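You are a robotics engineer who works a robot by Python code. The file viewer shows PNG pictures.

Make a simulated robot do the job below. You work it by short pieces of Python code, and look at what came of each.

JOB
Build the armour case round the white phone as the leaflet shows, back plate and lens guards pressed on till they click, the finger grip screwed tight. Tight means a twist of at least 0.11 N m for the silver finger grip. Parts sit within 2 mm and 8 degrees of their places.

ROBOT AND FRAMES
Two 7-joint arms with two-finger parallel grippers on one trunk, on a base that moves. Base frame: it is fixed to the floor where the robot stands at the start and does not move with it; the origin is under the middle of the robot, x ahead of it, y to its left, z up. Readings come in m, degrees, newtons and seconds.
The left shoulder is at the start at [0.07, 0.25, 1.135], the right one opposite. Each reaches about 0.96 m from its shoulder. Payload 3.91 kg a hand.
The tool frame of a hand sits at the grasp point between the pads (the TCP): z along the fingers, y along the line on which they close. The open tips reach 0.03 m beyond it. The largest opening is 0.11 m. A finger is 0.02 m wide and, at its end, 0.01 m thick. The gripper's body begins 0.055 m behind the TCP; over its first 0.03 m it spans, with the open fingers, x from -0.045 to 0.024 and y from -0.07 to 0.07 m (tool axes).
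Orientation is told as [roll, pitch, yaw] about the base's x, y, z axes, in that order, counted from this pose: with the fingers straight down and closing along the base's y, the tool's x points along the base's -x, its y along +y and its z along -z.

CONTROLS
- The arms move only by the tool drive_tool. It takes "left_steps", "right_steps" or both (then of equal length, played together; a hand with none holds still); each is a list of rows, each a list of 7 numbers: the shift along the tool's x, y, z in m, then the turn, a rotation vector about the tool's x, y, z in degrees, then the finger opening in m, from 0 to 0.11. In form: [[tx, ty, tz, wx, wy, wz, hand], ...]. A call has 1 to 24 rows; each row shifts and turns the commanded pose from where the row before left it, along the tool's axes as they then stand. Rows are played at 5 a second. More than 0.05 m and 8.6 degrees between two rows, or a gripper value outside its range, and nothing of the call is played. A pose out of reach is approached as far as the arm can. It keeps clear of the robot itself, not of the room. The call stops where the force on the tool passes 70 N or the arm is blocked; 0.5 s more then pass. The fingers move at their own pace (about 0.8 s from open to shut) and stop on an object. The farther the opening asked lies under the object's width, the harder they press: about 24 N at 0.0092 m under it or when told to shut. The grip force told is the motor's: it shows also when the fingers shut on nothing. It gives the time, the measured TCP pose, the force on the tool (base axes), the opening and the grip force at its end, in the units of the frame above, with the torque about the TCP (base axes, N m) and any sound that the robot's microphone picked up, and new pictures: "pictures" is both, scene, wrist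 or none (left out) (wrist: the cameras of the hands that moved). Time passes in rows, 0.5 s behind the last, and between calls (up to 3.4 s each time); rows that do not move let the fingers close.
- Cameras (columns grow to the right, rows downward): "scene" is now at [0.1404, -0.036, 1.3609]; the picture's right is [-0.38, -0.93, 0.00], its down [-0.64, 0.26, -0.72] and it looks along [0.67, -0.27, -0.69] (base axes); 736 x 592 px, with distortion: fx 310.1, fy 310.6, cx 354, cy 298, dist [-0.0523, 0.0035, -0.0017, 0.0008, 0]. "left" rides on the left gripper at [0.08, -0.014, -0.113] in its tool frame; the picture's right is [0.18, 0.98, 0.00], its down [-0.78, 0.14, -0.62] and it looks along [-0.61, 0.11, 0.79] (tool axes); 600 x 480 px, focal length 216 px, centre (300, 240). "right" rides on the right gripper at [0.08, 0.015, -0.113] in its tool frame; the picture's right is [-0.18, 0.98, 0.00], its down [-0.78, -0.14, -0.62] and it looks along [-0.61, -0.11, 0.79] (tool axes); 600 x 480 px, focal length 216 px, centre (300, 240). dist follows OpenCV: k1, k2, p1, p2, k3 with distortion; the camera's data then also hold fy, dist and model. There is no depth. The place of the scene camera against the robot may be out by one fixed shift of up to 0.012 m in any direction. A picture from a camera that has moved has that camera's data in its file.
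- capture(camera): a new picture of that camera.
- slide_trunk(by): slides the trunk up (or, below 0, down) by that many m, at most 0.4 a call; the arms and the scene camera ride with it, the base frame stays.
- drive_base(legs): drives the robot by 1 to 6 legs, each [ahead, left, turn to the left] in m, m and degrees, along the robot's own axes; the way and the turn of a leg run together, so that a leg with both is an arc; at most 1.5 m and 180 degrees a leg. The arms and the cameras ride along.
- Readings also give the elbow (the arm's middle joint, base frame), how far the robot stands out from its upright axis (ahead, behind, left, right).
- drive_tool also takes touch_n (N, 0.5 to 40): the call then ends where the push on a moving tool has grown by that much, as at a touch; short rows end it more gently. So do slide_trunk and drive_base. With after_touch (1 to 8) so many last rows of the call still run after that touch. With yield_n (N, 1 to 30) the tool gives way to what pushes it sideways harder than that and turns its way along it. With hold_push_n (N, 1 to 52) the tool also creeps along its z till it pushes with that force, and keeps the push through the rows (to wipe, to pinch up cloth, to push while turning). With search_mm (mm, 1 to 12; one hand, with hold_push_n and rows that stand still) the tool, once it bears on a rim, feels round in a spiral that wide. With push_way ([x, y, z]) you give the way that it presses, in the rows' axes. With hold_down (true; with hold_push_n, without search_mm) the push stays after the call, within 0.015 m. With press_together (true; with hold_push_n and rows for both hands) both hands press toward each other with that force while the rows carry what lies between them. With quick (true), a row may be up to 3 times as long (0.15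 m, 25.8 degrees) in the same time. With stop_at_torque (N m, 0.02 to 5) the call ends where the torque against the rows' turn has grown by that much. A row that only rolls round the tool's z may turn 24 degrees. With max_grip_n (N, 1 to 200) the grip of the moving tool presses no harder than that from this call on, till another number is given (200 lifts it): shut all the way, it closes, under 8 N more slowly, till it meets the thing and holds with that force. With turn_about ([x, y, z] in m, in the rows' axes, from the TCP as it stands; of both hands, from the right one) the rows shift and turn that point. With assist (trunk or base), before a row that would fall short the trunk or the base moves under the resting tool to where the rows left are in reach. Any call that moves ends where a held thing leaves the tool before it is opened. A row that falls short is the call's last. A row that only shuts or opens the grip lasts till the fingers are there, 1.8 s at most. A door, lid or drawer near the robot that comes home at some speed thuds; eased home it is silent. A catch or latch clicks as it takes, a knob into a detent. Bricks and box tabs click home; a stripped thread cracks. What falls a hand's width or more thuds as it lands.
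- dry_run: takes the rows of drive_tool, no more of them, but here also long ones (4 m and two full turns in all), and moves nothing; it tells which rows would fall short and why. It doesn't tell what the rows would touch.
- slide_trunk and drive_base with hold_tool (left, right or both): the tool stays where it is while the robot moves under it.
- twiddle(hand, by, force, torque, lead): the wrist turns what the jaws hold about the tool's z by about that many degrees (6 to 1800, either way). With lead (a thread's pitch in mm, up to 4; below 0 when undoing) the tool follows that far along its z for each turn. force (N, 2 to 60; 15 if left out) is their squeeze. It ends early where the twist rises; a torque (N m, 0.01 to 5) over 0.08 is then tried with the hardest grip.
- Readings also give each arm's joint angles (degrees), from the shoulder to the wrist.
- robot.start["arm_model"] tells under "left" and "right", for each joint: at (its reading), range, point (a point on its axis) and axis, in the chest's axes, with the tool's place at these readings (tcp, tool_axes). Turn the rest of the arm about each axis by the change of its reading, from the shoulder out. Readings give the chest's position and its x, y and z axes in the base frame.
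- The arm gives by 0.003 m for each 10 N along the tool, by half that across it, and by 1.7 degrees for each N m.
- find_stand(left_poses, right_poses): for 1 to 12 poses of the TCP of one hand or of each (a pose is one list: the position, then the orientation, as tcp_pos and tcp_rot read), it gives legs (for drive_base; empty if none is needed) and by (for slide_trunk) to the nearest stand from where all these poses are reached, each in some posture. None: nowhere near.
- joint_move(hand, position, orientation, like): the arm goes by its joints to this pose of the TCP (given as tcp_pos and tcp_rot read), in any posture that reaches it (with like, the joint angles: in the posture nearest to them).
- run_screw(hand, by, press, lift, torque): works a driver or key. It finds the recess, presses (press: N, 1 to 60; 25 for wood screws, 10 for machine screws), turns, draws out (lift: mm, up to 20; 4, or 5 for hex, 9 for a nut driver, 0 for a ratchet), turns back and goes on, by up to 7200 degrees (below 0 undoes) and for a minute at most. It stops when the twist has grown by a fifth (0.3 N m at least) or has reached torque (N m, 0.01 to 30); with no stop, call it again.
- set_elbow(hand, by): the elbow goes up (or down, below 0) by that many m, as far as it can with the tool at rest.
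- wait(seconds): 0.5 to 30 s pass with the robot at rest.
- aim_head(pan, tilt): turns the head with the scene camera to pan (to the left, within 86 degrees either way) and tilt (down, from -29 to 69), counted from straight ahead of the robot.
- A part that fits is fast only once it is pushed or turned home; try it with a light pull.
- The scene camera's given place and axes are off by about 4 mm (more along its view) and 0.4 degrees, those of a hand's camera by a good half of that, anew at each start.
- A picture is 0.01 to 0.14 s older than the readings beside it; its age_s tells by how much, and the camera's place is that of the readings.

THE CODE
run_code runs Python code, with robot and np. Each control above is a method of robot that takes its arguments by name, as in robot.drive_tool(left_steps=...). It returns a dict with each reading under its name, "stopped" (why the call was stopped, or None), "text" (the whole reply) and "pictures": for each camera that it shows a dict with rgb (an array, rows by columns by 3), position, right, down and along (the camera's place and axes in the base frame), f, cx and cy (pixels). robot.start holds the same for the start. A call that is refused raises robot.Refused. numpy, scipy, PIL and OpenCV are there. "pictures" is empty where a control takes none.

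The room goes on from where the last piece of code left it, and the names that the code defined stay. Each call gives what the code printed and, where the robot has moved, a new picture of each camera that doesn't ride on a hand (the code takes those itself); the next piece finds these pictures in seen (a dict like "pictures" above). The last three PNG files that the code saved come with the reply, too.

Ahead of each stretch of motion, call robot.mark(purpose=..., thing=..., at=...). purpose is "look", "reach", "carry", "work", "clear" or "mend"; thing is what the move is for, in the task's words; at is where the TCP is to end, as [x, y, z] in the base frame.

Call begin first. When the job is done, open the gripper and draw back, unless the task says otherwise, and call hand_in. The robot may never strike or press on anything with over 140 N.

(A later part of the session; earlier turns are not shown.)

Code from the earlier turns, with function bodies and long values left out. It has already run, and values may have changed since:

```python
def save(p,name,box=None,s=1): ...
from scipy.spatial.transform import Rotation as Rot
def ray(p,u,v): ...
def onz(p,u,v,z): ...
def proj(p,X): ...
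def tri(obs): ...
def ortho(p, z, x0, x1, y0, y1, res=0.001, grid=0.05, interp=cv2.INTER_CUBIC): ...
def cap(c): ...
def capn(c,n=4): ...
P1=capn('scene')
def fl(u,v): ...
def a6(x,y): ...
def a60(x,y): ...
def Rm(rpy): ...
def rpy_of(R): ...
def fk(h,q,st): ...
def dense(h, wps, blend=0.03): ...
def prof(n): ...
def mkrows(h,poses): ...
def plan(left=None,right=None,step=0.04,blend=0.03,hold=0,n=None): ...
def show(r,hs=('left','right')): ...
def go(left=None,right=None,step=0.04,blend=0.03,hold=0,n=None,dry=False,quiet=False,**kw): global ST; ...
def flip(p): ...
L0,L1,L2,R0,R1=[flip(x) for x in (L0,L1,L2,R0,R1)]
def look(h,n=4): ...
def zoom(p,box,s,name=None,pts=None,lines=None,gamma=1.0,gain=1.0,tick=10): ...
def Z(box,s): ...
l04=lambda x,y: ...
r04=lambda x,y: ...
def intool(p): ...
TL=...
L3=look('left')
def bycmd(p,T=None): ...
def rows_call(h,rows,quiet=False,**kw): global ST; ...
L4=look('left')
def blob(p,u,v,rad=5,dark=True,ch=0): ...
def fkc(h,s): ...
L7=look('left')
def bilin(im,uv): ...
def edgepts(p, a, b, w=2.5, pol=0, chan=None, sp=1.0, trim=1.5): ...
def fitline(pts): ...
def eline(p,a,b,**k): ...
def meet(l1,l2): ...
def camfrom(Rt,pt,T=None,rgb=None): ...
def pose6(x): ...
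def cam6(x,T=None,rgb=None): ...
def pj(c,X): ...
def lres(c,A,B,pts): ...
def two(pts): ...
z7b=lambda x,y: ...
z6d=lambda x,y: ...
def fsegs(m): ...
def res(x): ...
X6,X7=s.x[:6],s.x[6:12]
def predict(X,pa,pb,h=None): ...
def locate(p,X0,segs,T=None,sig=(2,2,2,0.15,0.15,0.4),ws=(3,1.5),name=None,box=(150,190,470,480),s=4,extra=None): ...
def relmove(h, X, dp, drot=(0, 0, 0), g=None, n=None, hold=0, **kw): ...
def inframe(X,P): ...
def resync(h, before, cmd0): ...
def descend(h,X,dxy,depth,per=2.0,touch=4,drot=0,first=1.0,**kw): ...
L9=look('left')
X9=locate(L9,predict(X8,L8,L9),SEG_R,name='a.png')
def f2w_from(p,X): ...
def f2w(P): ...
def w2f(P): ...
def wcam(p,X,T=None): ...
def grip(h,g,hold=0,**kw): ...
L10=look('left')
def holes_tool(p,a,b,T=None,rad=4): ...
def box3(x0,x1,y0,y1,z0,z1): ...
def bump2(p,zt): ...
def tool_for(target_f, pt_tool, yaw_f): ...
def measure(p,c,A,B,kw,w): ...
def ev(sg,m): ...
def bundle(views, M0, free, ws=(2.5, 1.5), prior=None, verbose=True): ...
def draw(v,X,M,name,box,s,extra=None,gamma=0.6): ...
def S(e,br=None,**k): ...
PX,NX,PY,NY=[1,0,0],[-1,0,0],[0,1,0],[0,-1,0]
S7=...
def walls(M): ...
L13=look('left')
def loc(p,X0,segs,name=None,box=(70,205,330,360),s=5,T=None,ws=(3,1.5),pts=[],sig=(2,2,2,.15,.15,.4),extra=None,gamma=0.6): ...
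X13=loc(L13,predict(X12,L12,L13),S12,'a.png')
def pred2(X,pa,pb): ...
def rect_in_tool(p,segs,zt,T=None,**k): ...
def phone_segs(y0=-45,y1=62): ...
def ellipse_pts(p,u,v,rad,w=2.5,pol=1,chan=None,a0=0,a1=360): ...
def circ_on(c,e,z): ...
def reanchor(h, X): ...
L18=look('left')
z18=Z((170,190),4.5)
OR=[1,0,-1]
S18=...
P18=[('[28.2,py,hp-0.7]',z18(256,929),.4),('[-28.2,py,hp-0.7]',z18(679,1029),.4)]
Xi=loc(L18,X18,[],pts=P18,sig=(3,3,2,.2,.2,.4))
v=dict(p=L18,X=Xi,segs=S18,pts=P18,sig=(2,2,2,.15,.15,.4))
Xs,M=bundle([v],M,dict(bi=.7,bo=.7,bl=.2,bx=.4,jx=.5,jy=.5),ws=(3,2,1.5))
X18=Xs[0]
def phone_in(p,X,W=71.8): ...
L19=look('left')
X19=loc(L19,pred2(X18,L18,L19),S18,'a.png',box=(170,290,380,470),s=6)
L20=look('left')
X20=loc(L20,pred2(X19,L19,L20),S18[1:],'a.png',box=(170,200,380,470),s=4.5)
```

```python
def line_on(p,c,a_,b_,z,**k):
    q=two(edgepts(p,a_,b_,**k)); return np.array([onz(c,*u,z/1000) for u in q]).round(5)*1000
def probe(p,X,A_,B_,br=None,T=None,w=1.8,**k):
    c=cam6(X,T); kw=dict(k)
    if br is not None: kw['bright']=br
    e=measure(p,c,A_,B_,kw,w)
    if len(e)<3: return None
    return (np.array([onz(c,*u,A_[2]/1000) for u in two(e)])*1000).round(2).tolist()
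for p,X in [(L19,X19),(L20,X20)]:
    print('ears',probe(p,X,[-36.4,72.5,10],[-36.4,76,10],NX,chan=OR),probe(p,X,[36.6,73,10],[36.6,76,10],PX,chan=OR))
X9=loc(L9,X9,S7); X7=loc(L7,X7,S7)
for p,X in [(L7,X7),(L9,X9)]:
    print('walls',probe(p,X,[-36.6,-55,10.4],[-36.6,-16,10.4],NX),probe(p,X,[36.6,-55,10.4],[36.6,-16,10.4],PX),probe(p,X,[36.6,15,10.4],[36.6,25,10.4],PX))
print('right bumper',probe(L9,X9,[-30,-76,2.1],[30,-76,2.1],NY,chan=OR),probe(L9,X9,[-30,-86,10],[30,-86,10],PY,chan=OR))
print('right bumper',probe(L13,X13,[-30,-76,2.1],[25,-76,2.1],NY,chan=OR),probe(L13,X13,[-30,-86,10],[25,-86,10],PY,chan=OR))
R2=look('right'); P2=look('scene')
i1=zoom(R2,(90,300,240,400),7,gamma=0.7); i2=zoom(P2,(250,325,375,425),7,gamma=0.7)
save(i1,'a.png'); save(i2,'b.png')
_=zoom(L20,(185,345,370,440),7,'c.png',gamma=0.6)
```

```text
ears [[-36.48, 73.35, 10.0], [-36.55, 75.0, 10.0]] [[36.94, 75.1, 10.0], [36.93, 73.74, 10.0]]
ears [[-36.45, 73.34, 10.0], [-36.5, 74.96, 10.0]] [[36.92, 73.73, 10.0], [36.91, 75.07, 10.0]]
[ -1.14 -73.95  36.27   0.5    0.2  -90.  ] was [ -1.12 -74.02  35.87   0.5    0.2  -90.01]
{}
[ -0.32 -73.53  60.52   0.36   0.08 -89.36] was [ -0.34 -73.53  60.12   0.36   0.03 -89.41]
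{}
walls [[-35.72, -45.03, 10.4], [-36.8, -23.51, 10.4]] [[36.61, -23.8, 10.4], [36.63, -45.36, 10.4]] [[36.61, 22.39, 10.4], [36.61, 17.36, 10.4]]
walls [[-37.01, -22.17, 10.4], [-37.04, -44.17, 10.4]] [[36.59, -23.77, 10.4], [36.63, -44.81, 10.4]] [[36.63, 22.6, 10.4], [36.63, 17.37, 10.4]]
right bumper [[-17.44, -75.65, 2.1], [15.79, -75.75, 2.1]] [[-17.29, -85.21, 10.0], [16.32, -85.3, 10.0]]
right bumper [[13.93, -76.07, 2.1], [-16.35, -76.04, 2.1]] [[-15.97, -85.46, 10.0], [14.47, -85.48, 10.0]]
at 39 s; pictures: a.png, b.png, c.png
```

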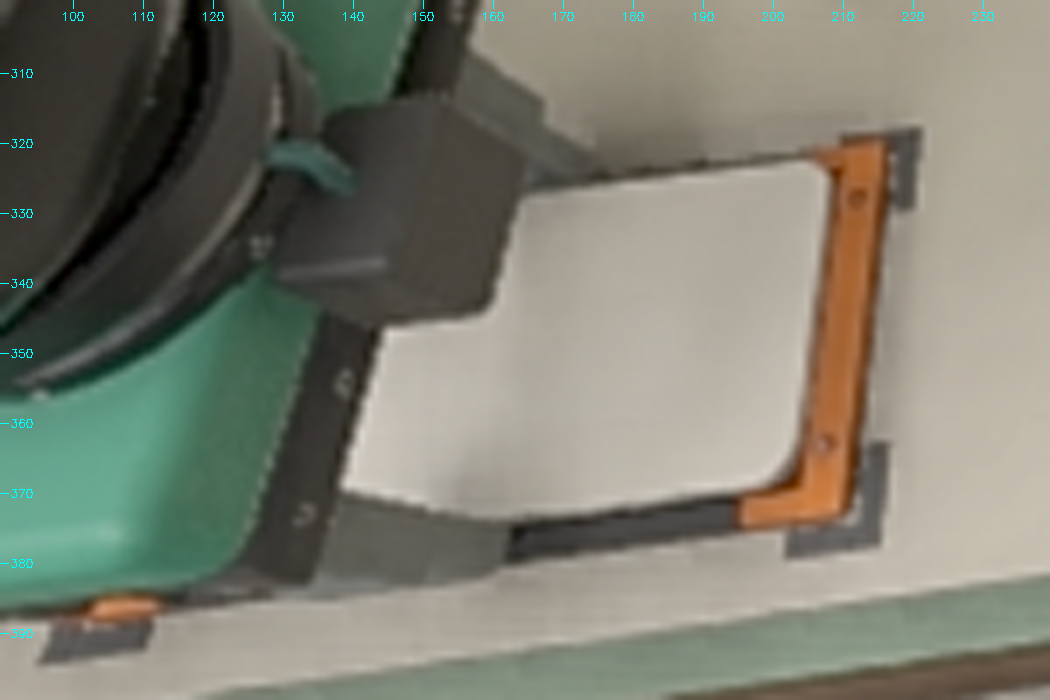

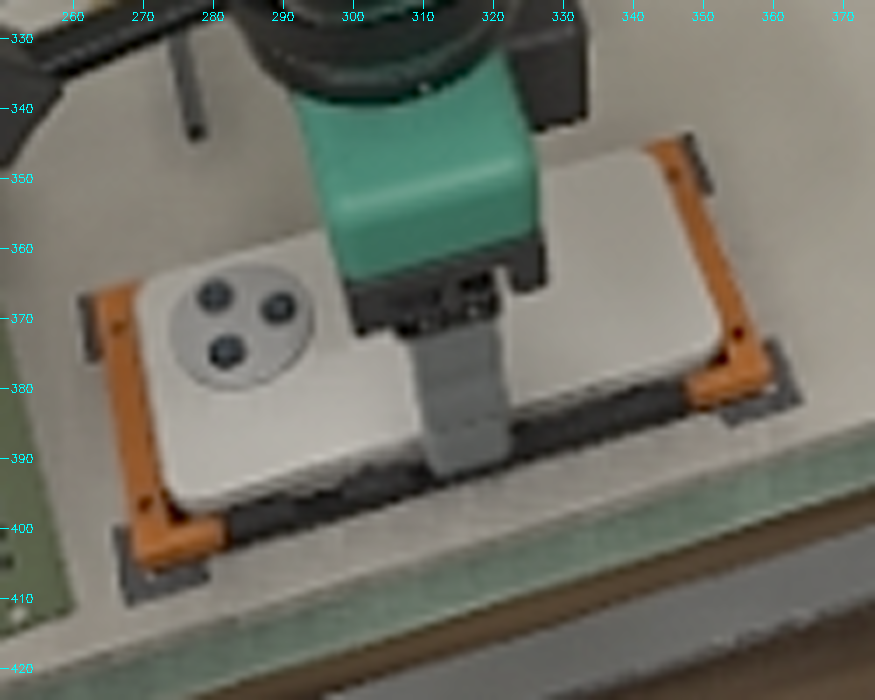

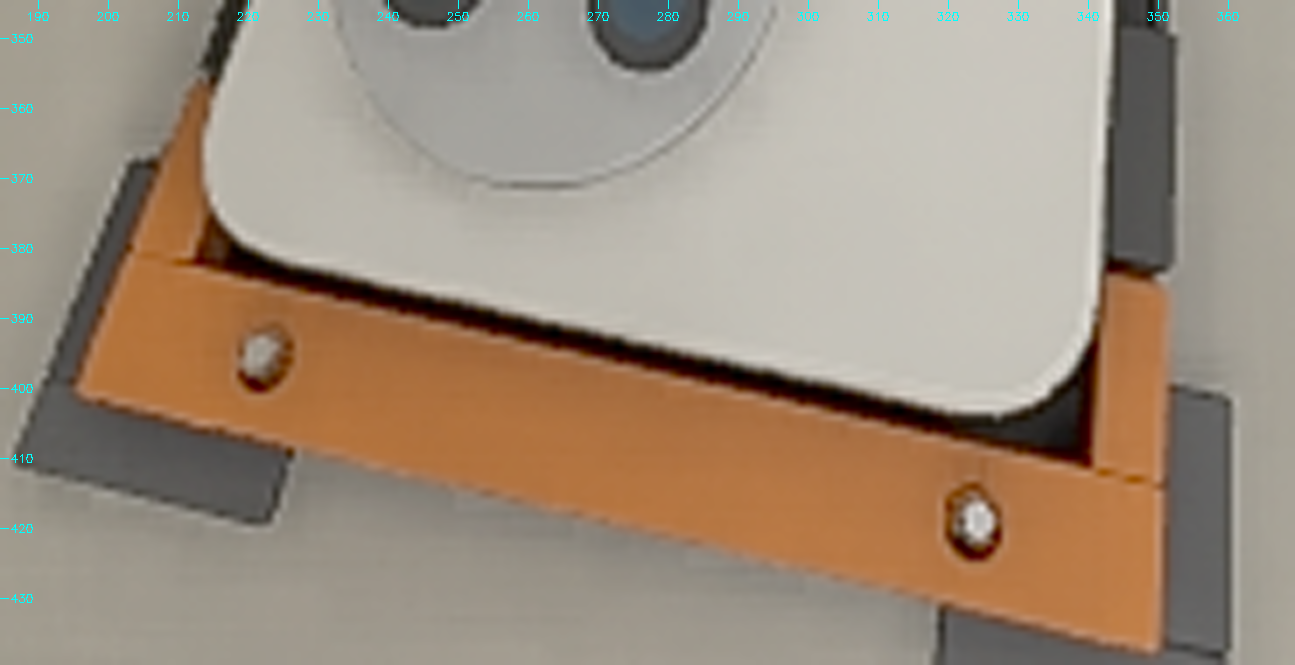

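```python
def phone_c(p,X):
    sg=dict(l=(z18(205,770),z18(450,100)),r=(z18(809,150),z18(776,880)),near=(z18(690,961),z18(250,868)))
    o={k:inframe(X,np.array([onz(TL,*u,0.0257) for u in two(edgepts(p,*v,pol=1))])) for k,v in sg.items()}
    fl_=[np.polyfit(o[k][:,1],o[k][:,0],1) for k in 'lr']; mid=np.mean(fl_,0)
    print('phone centre x %.2f angle %.2f near end %.2f top z %.2f width %.2f'%(mid[1],-np.degrees(mid[0]),o['near'][:,1].mean(),X[2]-25.7,fl_[0][1]-fl_[1][1]))
    return mid[1],o['near'][:,1].mean()-75.6,-np.degrees(mid[0])
phone_c(L20,X20)
r=relmove('left',X20,[-0.6,0.7,0.6],n=1)
L21=look('left')
X21=loc(L21,pred2(X20,L20,L21),S18[1:])
phone_c(L21,X21)
```

```text
phone centre x 0.58 angle -0.05 near end 74.78 top z 18.38 width 71.94
t 39.6 stopped: None
left [0.6449, -0.2361, 0.8747] [0.3, -0.2, -93.5] F [0.1, -1.1, -1.7] M [0.0, -0.01, -0.01] gap 0.0716 grip 23.7 | cmd [ 0.6444 -0.236   0.8736]
  > left joints allow a turn about the tool's z of: [170.0, -180.0]
[ -1.44  -0.36  44.55   0.26   0.13 -90.12] was [ -1.48  -0.2   44.4    0.25   0.15 -90.14]
{}
  big 0 [-40,bo,bz],[40,bo,bz] [ 0.32 -0.12]
phone centre x -0.12 angle -0.10 near end 75.68 top z 18.85 width 71.97
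at 40 s; pictures: scene
```

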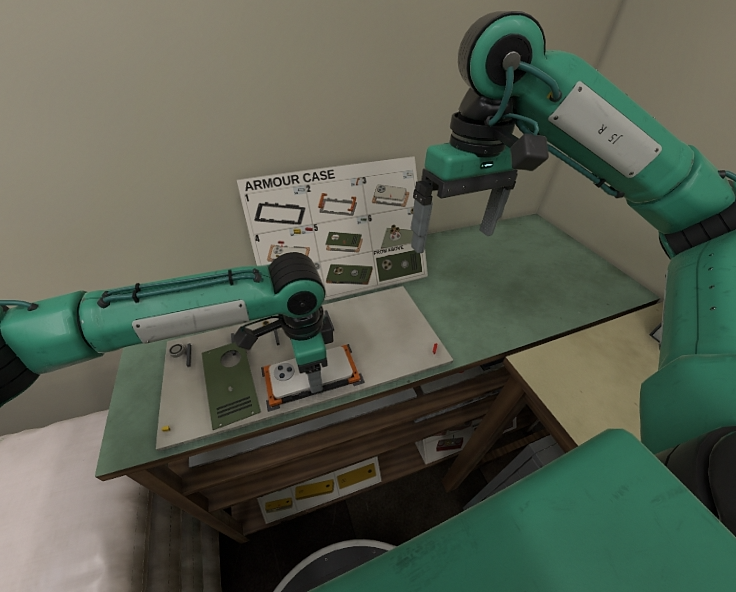

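```python
r=descend('left',X21,[0,0],11,per=1.0,touch=4,first=1.0)
L22=look('left')
X22=loc(L22,pred2(X21,L21,L22),S18[1:],'a.png',box=(170,200,380,470),s=4.5)
phone_c(L22,X22)
```

```text
t 40.9 stopped: stopped in row 4 (left hand): the force on the tool changed by as much as was asked; the commanded pose now lies on the row's line, as far along as the tool got
left [0.6436, -0.2357, 0.8742] [0.2, -0.3, -93.4] F [0.2, -1.9, -1.5] M [-0.08, 0.03, -0.02] gap 0.0716 grip 23.9 | cmd [ 0.6444 -0.236   0.8736]
  > left joints allow a turn about the tool's z of: [170.0, -180.0]
  > stopped in row 4 (left hand): the force on the tool changed by as much as was asked; the commanded pose now lies on the row's line, as far along as the tool got
[ -1.67   0.6   44.05   0.12   0.08 -90.13] was [ -1.76   0.12  44.26   0.27  -0.04 -90.02]
{}
  big 0 [-40,bo,bz],[40,bo,bz] [-0.33  0.02]
phone centre x -0.41 angle -0.12 near end 76.50 top z 18.35 width 71.98
at 41 s; pictures: scene, a.png
```

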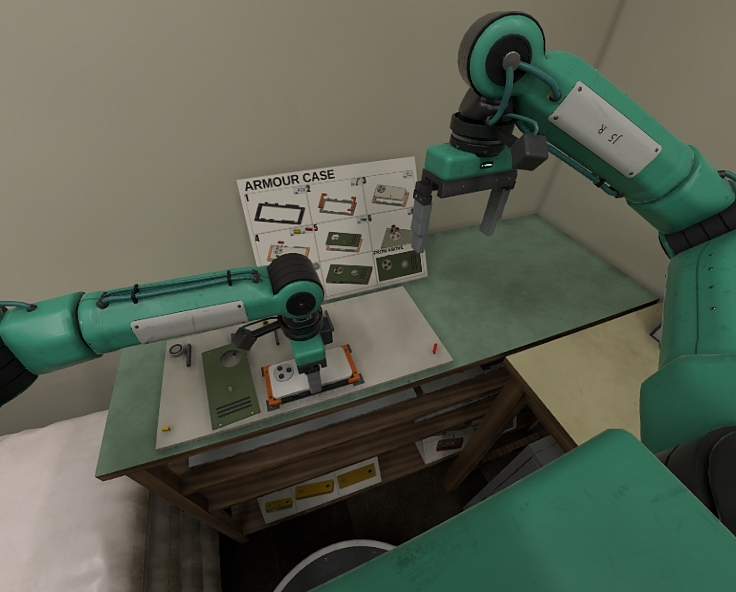

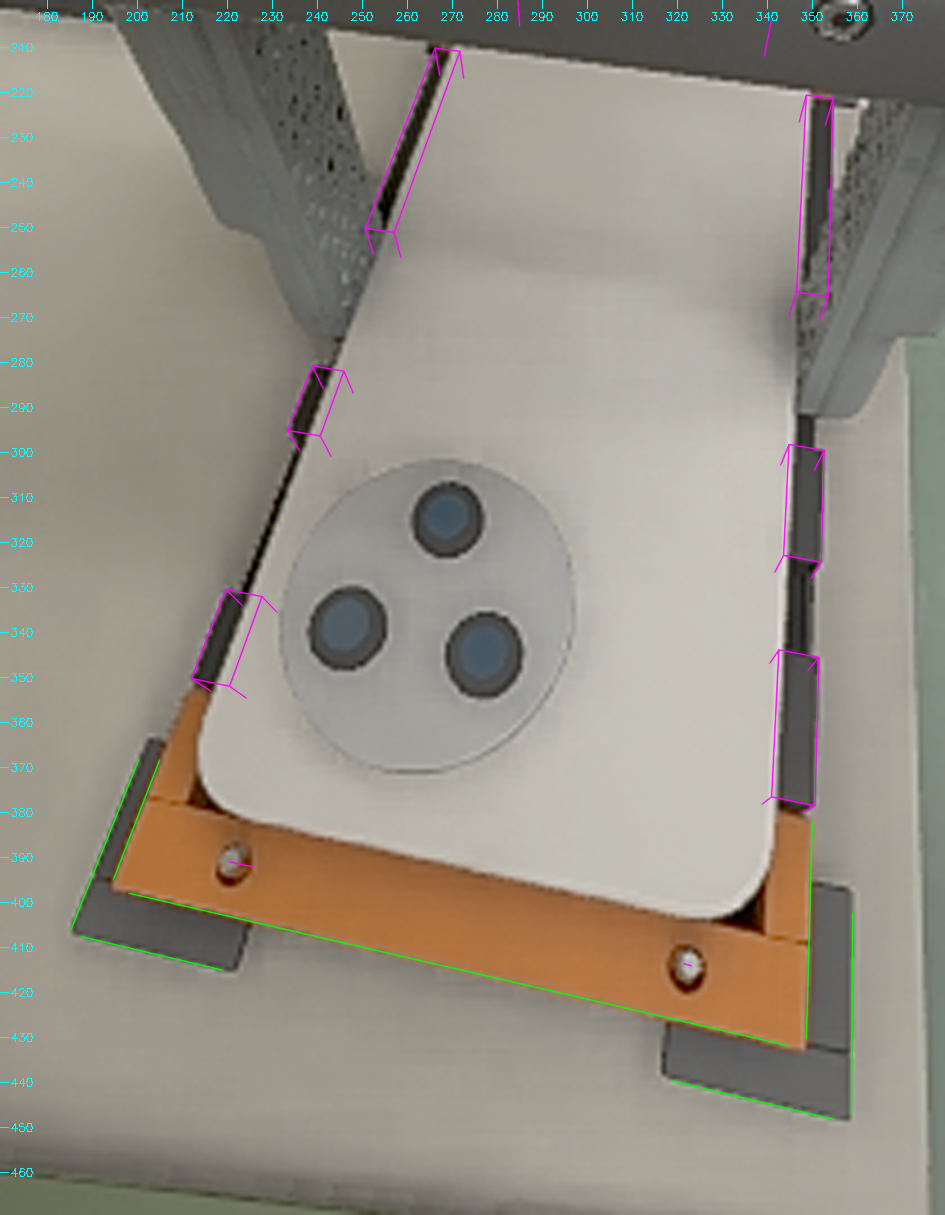

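```python
L23=look('left')
X23=loc(L23,X22,S18[1:])
phone_c(L23,X23)
for p in [L18,L19,L20,L21,L22]:
    s=p['st']; a_,b_,_=fk('left',s['left_joint angles'],dict(s,**{'chest axes':np.eye(3),'chest position':[0,0,0]}))
    print(s['time_s'],s['left_joint angles'],(a_*1000).round(1),rpy_of(b_).round(2),s['chest position'],s['chest axes'][2],s['chest axes'][0],s['robot x, y, heading'])
```

```text
[ -1.59   0.55  44.01   0.02   0.15 -90.13] was [ -1.67   0.6   44.05   0.12   0.08 -90.13]
{}
  big 0 [-40,bo,bz],[40,bo,bz] [-0.33  0.04]
phone centre x -0.38 angle -0.13 near end 76.48 top z 18.31 width 71.98
36.6 [84.9, 8.0, -92.4, 100.0, 84.1, -87.5, -1.1] [ 470.6  -84.5 -240. ] [  0.61  -0.37 -93.32] [0.1708, -0.1553, 1.1327] [0.0038, -0.0016, 1.0] [1.0, 0.0033, -0.0038] [0.1663, -0.1516, 0.4]
37.5 [83.9, 8.1, -93.1, 99.8, 83.0, -86.8, -1.3] [ 471.   -83.6 -251.9] [  0.59  -0.39 -93.35] [0.1709, -0.1553, 1.1327] [0.0039, -0.0016, 1.0] [1.0, 0.0033, -0.0039] [0.1663, -0.1516, 0.4]
39.2 [83.9, 7.8, -93.4, 99.6, 82.7, -86.9, -1.3] [ 471.2  -84.4 -253.9] [  0.84   0.   -93.49] [0.1709, -0.1553, 1.1326] [0.0039, -0.0016, 1.0] [1.0, 0.0033, -0.0039] [0.1663, -0.1516, 0.4]
39.6 [83.8, 8.1, -93.2, 99.9, 82.8, -86.7, -1.4] [ 470.4  -83.7 -253.2] [  0.67  -0.41 -93.57] [0.1708, -0.1551, 1.1327] [0.0039, -0.0014, 1.0] [1.0, 0.0033, -0.0038] [0.1663, -0.1516, 0.4]
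40.9 [83.7, 8.4, -93.1, 100.1, 82.7, -86.6, -1.4] [ 470.8  -82.3 -253.3] [  0.68  -0.6  -93.46] [0.1708, -0.1555, 1.1326] [0.0038, -0.0018, 1.0] [1.0, 0.0032, -0.0038] [0.1663, -0.1516, 0.4]
at 41 s; pictures: none, as the robot has not moved
```

```python
R3=look('right',12)
TR=dict(position=np.array([0.080,0.0145,-0.1125]),right=-np.array([-0.179,0.9838,0.001]),down=-np.array([-0.7747,-0.1405,-0.6165]),along=np.array([-0.6065,-0.111,0.7873]),f=215.6,cx=299.5,cy=239.5)
Mx=Rot.from_matrix(np.stack([TR['right'],TR['down'],TR['along']],1)).as_matrix(); TR['right'],TR['down'],TR['along']=Mx.T
save(np.hstack([zoom(R1,(180,312,226,386),10,gamma=0.8),zoom(R2,(180,312,226,386),10,gamma=0.8),zoom(R3,(180,312,226,386),10,gamma=0.8)]),'a.png')
save(np.vstack([zoom(p,(185,365,370,440),7,gamma=0.6) for p in (L19,L23)]),'b.png')
for p in (R2,R3):
    im=p['rgb'].astype(np.float32); l_=eline(p,(216.3,330),(212.5,360),chan=OR); 
    vs=np.arange(331,361,0.5); us=-(l_[1]*vs+l_[2])/l_[0]; ds=np.arange(-12,4,0.5)
    prof_=bilin(im,np.stack([us[:,None]+ds[None],vs[:,None]+0*ds[None]],-1)).mean(0)
    print(l_); print(np.c_[ds,prof_].round(1).T)
```

```text
[   0.9951    0.099  -246.5875]
[[-12.  -11.5 -11.  -10.5 -10.   -9.5  -9.   -8.5  -8.   -7.5  -7.   -6.5  -6.   -5.5  -5.   -4.5  -4.   -3.5  -3.   -2.5  -2.   -1.5  -1.   -0.5   0.    0.5
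    1.    1.5   2.    2.5   3.    3.5]
 [163.9 164.4 165.2 166.8 169.1 172.3 171.  157.2 132.5 109.2  97.3  99.7 113.2 127.8 136.2 139.1 139.9 140.3 141.2 143.  145.  142.8 127.9 102.2  79.3  72.2
   84.7 107.1 122.2 124.1 122.4 123.6]
 [156.3 156.7 157.5 159.  161.1 163.6 160.5 143.7 114.2  84.2  63.5  56.1  60.   66.7  69.4  68.8  67.7  67.2  67.7  70.   74.   75.6  67.   49.8  37.   40.2
   61.8  91.1 110.5 114.6 113.8 115. ]
 [141.8 142.3 143.1 144.6 146.8 149.4 146.3 129.1  98.7  66.7  43.   31.7  31.2  33.6  32.8  29.8  27.3  26.1  26.4  28.8  33.6  37.2  32.3  20.1  12.6  20.7
   46.1  77.6  97.8 101.9 100.6 101.3]]
[   0.9942    0.1072 -249.1084]
[[-12.  -11.5 -11.  -10.5 -10.   -9.5  -9.   -8.5  -8.   -7.5  -7.   -6.5  -6.   -5.5  -5.   -4.5  -4.   -3.5  -3.   -2.5  -2.   -1.5  -1.   -0.5   0.    0.5
    1.    1.5   2.    2.5   3.    3.5]
 [157.7 159.5 162.  163.4 158.3 141.4 117.7  95.8  78.1  64.1  62.9  83.5 115.3 138.6 145.9 146.1 145.4 144.8 145.2 146.8 149.2 148.2 135.2 108.2  81.3  69.6
   78.7 100.3 117.7 121.9 119.6 119.9]
 [150.  151.6 153.8 154.2 147.9 129.1 103.   77.6  55.2  34.7  25.6  36.7  59.3  74.6  76.3  72.9  70.5  69.4  69.5  71.5  75.6  78.3  71.6  53.5  36.9  36.
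   54.6  83.6 105.5 112.2 110.9 111.4]
 [136.3 137.9 140.  140.4 134.1 115.3  89.1  63.2  39.8  16.9   4.1  10.2  27.5  38.3  36.8  31.3  27.8  26.2  26.2  28.4  33.3  38.2  35.1  22.1  11.3  15.9
   38.5  70.1  93.2 100.   98.3  98.2]]
at 41 s; pictures: a.png, b.png
```

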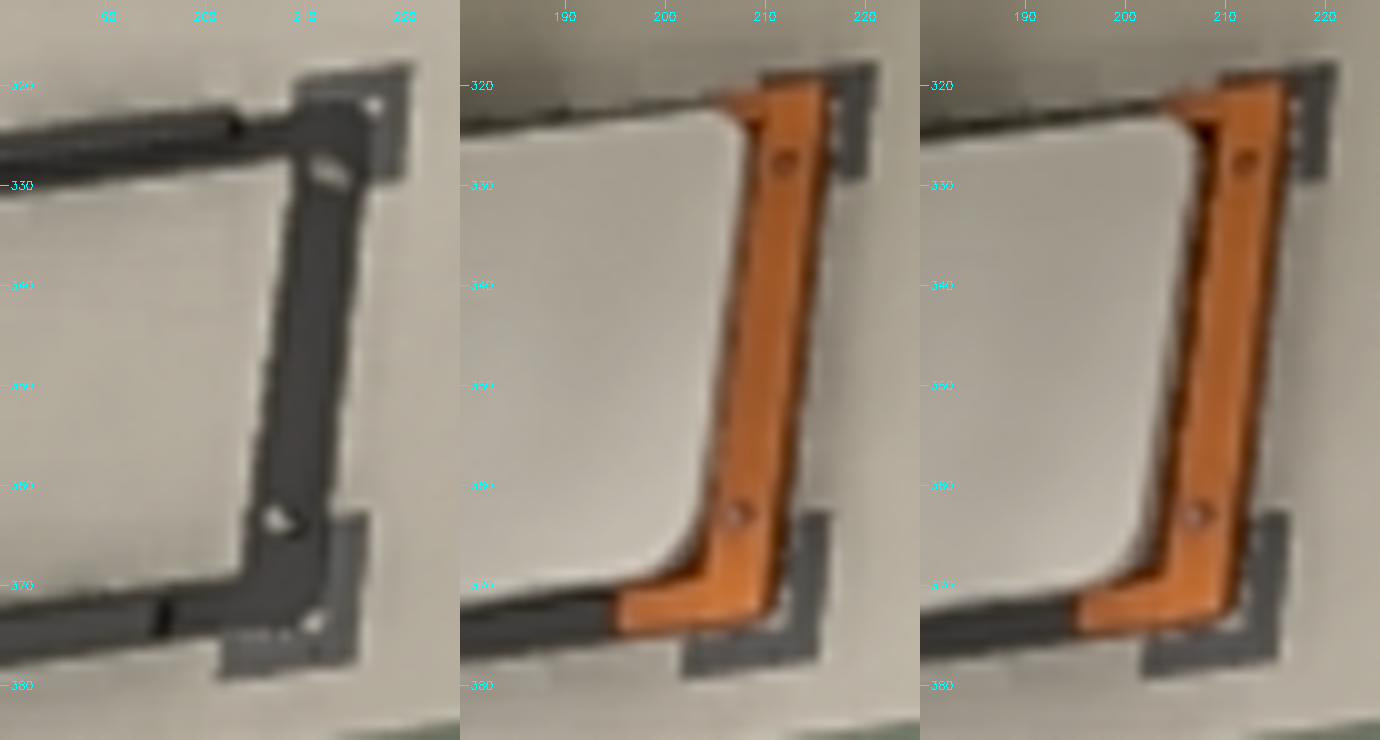

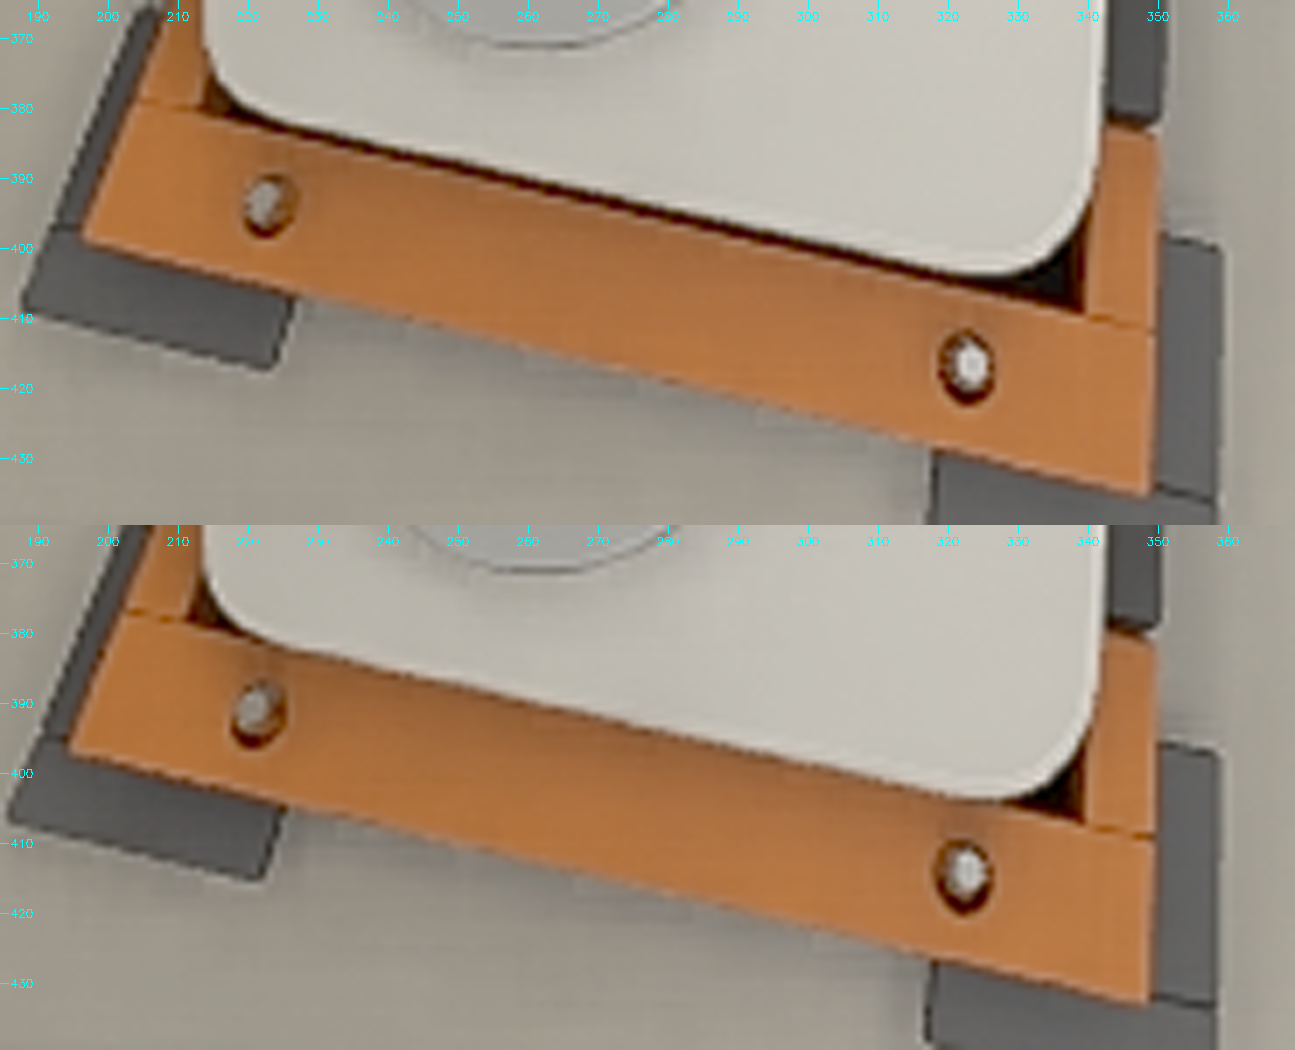

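```python
r=relmove('left',X23,[0.4,-1.15,0.0],[0,0,0.1],n=1,hold=2)
L24=look('left')
X24=loc(L24,pred2(X23,L23,L24),S18[1:])
phone_c(L24,X24)
```

```text
t 41.7 stopped: None
left [0.6457, -0.2375, 0.8746] [0.1, -0.3, -93.3] F [-1.0, 1.5, -1.4] M [-0.01, 0.0, -0.05] gap 0.0716 grip 24.3 | cmd [ 0.6447 -0.2372  0.8734]
  > left_mean force: [-0.18, -0.08, -1.89]
  > right_mean force: [-0.33, 0.25, -0.04]
  > left joints allow a turn about the tool's z of: [170.0, -180.0]
[ -1.08  -1.27  43.1    0.18   0.16 -90.13] was [ -0.54  -0.95  43.66  -0.08   0.34 -90.13]
{}
  big 0 [-40,bo,bz],[40,bo,bz] [0.43 0.07]
  big 0 [bx-bl,64,bz],[bx-bl,85,bz] [ 0.45 -0.06]
  big 0 [-A,45,hw],[-A,62,hw] [0.08 0.41]
phone centre x 0.19 angle -0.14 near end 74.76 top z 17.40 width 71.96
at 42 s; pictures: scene
```

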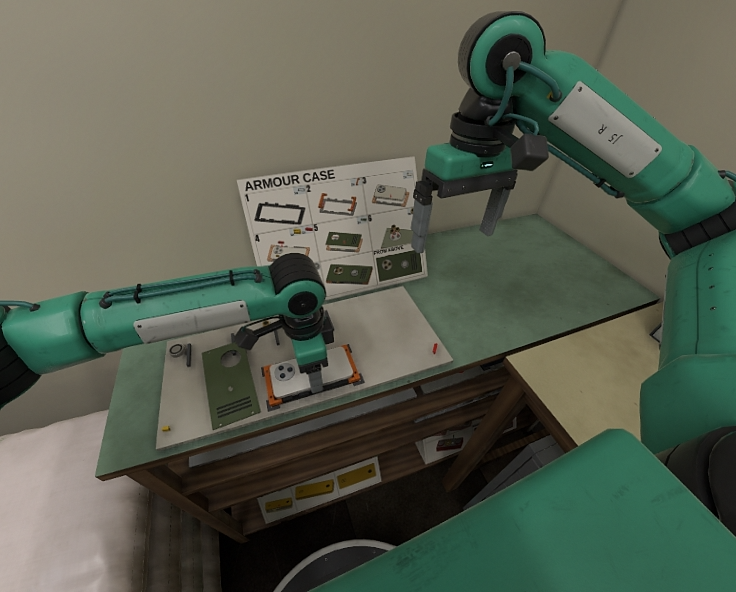

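```python
r=descend('left',X24,[0,0.1],10,per=1.2,touch=4,first=1.2)
L25=look('left')
X25=loc(L25,pred2(X24,L24,L25),S18[1:],'a.png',box=(160,200,390,470),s=4.5)
phone_c(L25,X25)
```

```text
t 42.9 stopped: stopped in row 3 (left hand): the force on the tool changed by as much as was asked; the commanded pose now lies on the row's line, as far along as the tool got
left [0.6457, -0.2379, 0.8744] [0.2, -0.4, -93.3] F [-0.8, 0.1, -0.9] M [-0.05, -0.04, -0.01] gap 0.0716 grip 24.0 | cmd [ 0.6447 -0.2372  0.8734]
  > left joints allow a turn about the tool's z of: [170.0, -180.0]
  > stopped in row 3 (left hand): the force on the tool changed by as much as was asked; the commanded pose now lies on the row's line, as far along as the tool got
[ -1.27  -1.59  43.22   0.43  -0.14 -90.13] was [ -1.12  -1.64  43.08   0.21  -0.05 -90.13]
{}
  big 0 [-40,bo,bz],[40,bo,bz] [0.38 0.67]
  big 0 [bx-bl,64,bz],[bx-bl,85,bz] [ 0.36 -0.  ]
phone centre x 0.13 angle -0.14 near end 74.30 top z 17.52 width 71.95
at 43 s; pictures: scene, a.png
```

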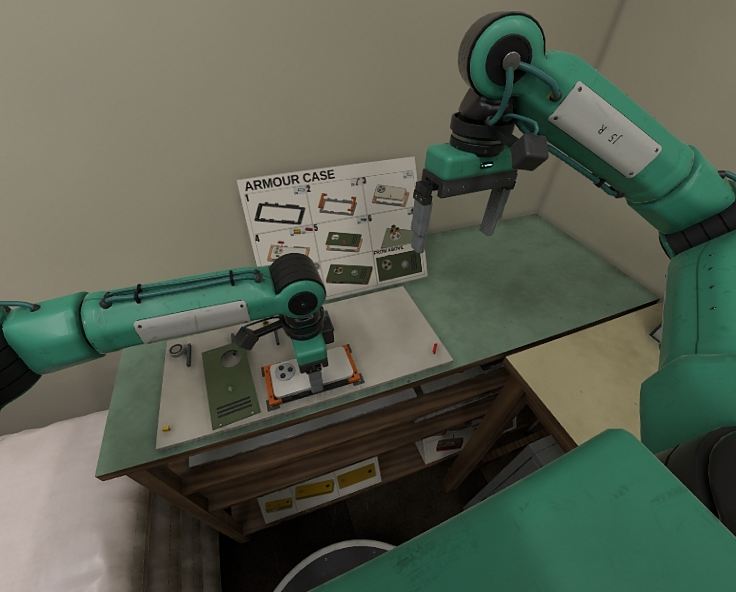

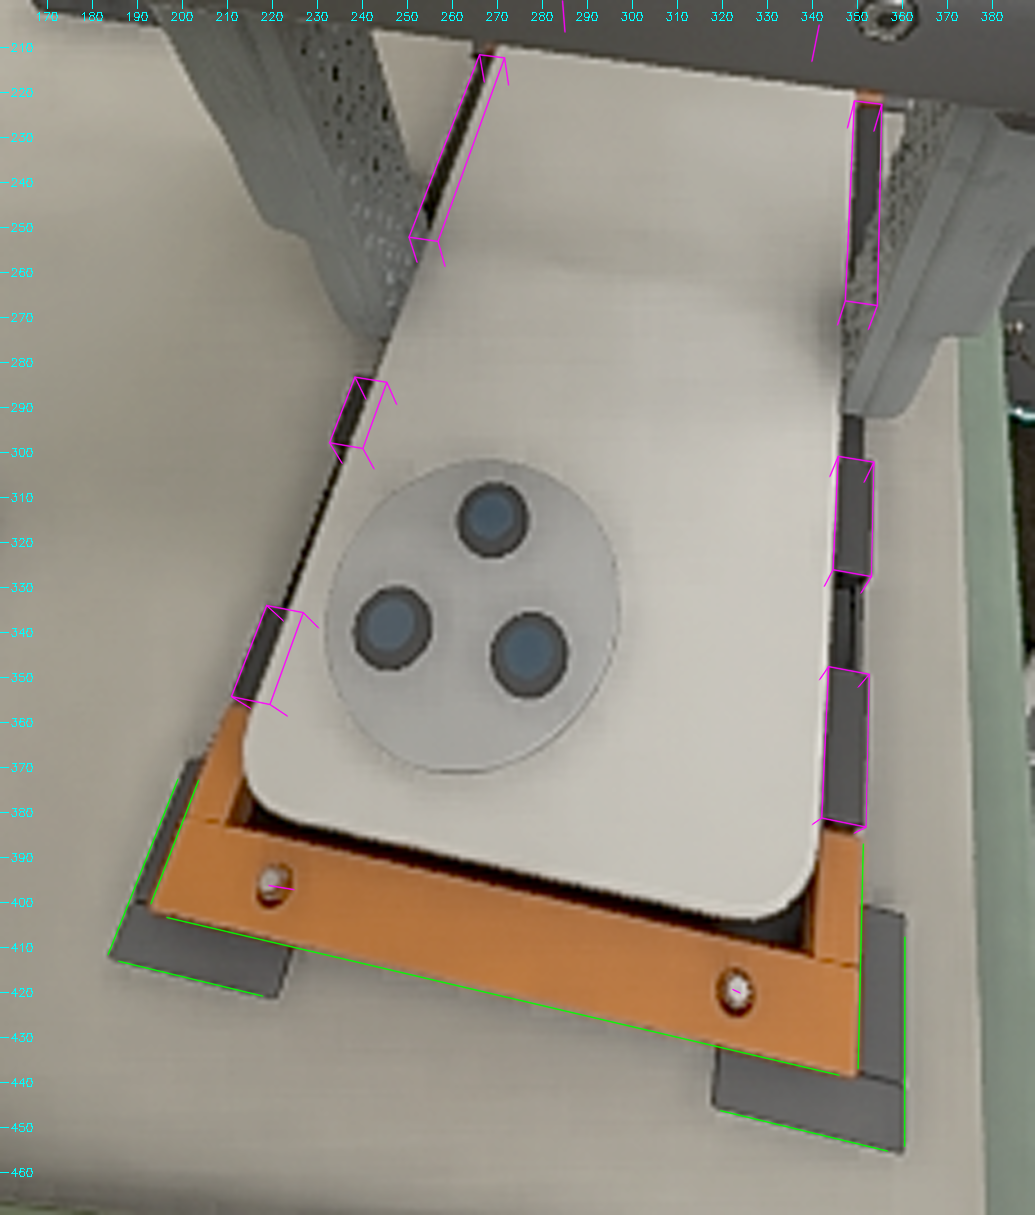

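```python
def endgap(p):
    im=p['rgb'].astype(np.float32); l_=eline(p,(216.3,330),(212.5,360),chan=OR)
    vs=np.arange(331,361,0.5); us=-(l_[1]*vs+l_[2])/l_[0]; ds=np.arange(-12,4,0.1)
    pr=bilin(im,np.stack([us[:,None]+ds[None],vs[:,None]+0*ds[None]],-1)).mean(0)
    g=np.gradient(pr[:,2]); e=ds[np.argmin(g[:70])]; return (-e-7.8)*1.72
def gapL(p,X):
    bi=np.mean(probe(p,X,[-25,76.2,10],[25,76.2,10],PY,chan=OR),0)[1]; return bi
print(endgap(R2),endgap(R3),endgap(look('right',8)),gapL(L25,X25),gapL(L24,X24),gapL(L21,X21))
r=relmove('left',X25,[0,0.6,0.0],[0,0,0.05],n=1,hold=2)
L26=look('left')
X26=loc(L26,pred2(X25,L25,L26),S18[1:])
phone_c(L26,X26); print(gapL(L26,X26),endgap(look('right',8)))
```

```text
0.34400000000002473 2.0640000000000187 -0.3439999999999728 75.99000000000001 76.105 76.285
t 43.6 stopped: None
left [0.6439, -0.237, 0.872] [0.1, -0.3, -93.3] F [0.0, 0.3, -1.5] M [-0.01, -0.03, -0.02] gap 0.0716 grip 23.9 | cmd [ 0.6448 -0.2365  0.8735]
  > left_mean force: [-0.12, -0.26, -1.13]
  > right_mean force: [0.07, 0.17, 0.09]
  > left joints allow a turn about the tool's z of: [170.0, -180.0]
[ -1.9   -0.76  42.72   0.55  -0.07 -90.08] was [ -2.14  -0.7   42.19   0.39   0.05 -90.14]
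{}
  big 0 [-40,bo,bz],[40,bo,bz] [0.71 0.35]
  big 0 [jx-kx,72,kh],[jx-kx,91,kh] [-0.37  0.04]
phone centre x -0.45 angle -0.09 near end 75.17 top z 17.02 width 71.96
76.0 0.34400000000002473
at 44 s; pictures: scene
```

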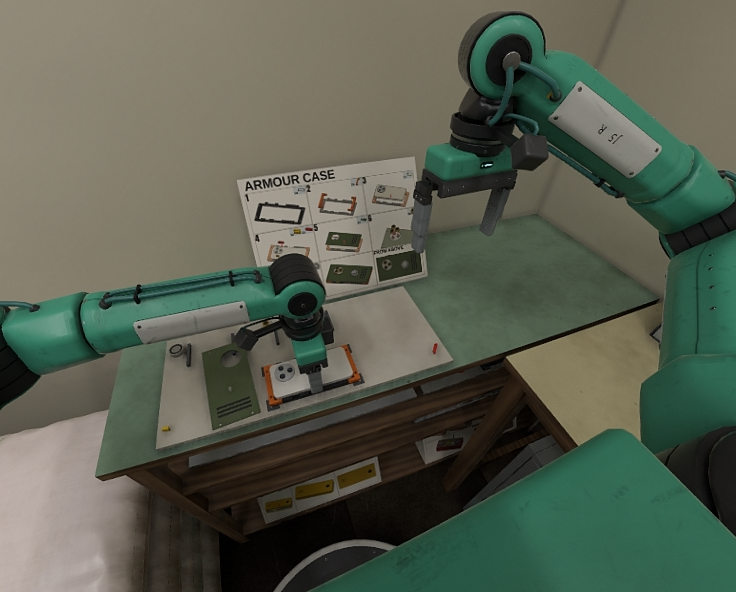

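```python
r=descend('left',X26,[0.15,0.2],9.6,per=1.2,touch=4,first=0.6)
L27=look('left')
X27=loc(L27,pred2(X26,L26,L27),S18[1:],'a.png',box=(160,200,390,470),s=4.5)
phone_c(L27,X27); print(endgap(look('right',8)))
```

```text
t 46.1 stopped: stopped in row 9 (left hand): the force on the tool changed by as much as was asked; the commanded pose now lies on the row's line, as far along as the tool got
left [0.645, -0.2367, 0.8655] [0.3, 0.0, -93.3] F [-1.0, -0.9, 0.5] M [0.15, -0.08, -0.1] gap 0.0716 grip 24.0 | cmd [ 0.6448 -0.2365  0.8735]
  > left joints allow a turn about the tool's z of: [170.0, -180.0]
  > stopped in row 9 (left hand): the force on the tool changed by as much as was asked; the commanded pose now lies on the row's line, as far along as the tool got
[ -1.38  -0.15  36.19   0.6    0.09 -90.18] was [ -1.38  -0.39  35.95   0.59   0.23 -90.18]
{}
  big 0 [-40,bo,bz],[40,bo,bz] [0.35 0.79]
  big 0 [-A,-60,hw],[-A,-42,hw] [-0.57 -0.34]
phone centre x 0.09 angle -0.17 near end 75.54 top z 10.49 width 71.90
-1.2039999999999698
at 46 s; pictures: scene, a.png
```

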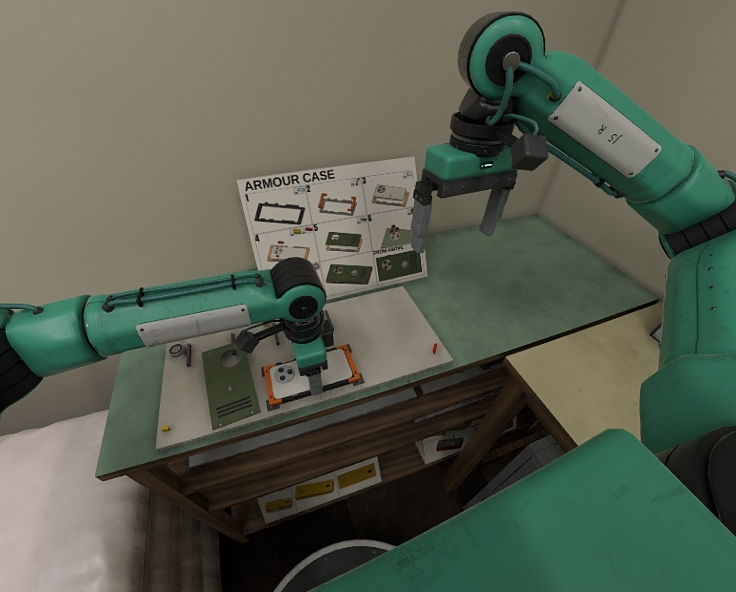

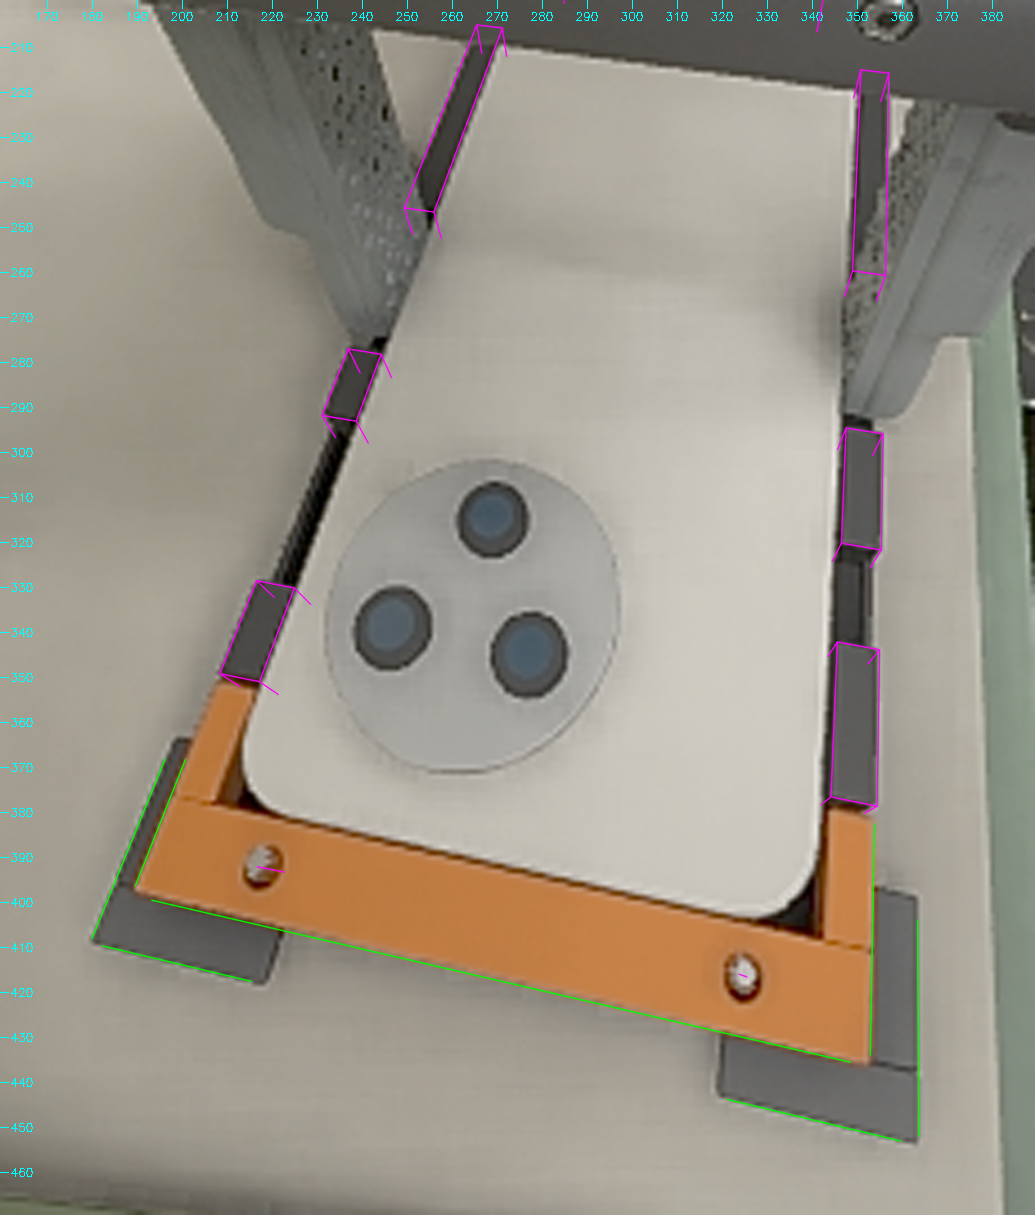

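```python
ims=[zoom(L2,(345,330,373,360),14,gamma=0.8,tick=5),zoom(L3,(357,318,385,348),14,gamma=0.8,tick=5),zoom(L4,(359,315,387,345),14,gamma=0.8,tick=5)]
ims2=[zoom(L1,(204,397,232,427),14,gamma=0.8,tick=5),zoom(R3,(300,332,328,362),14,gamma=0.8,tick=5),zoom(P2,(421,334,449,364),14,gamma=0.8,tick=5)]
save(np.vstack([np.hstack(ims),np.hstack(ims2)]),'a.png')
save(np.hstack([zoom(L1,(432,240,462,262),14,gamma=0.8,tick=5),zoom(L0,(478,186,516,208),14,gamma=0.8,tick=5),zoom(P1,(286,220,318,242),14,gamma=0.8,tick=5)]),'b.png')
save(np.hstack([zoom(L10,(125,315,175,365),12,gamma=0.7),zoom(L7,(60,175,120,225),12,gamma=0.7)]),'c.png')
```

```text
at 46 s; pictures: a.png, b.png, c.png
```

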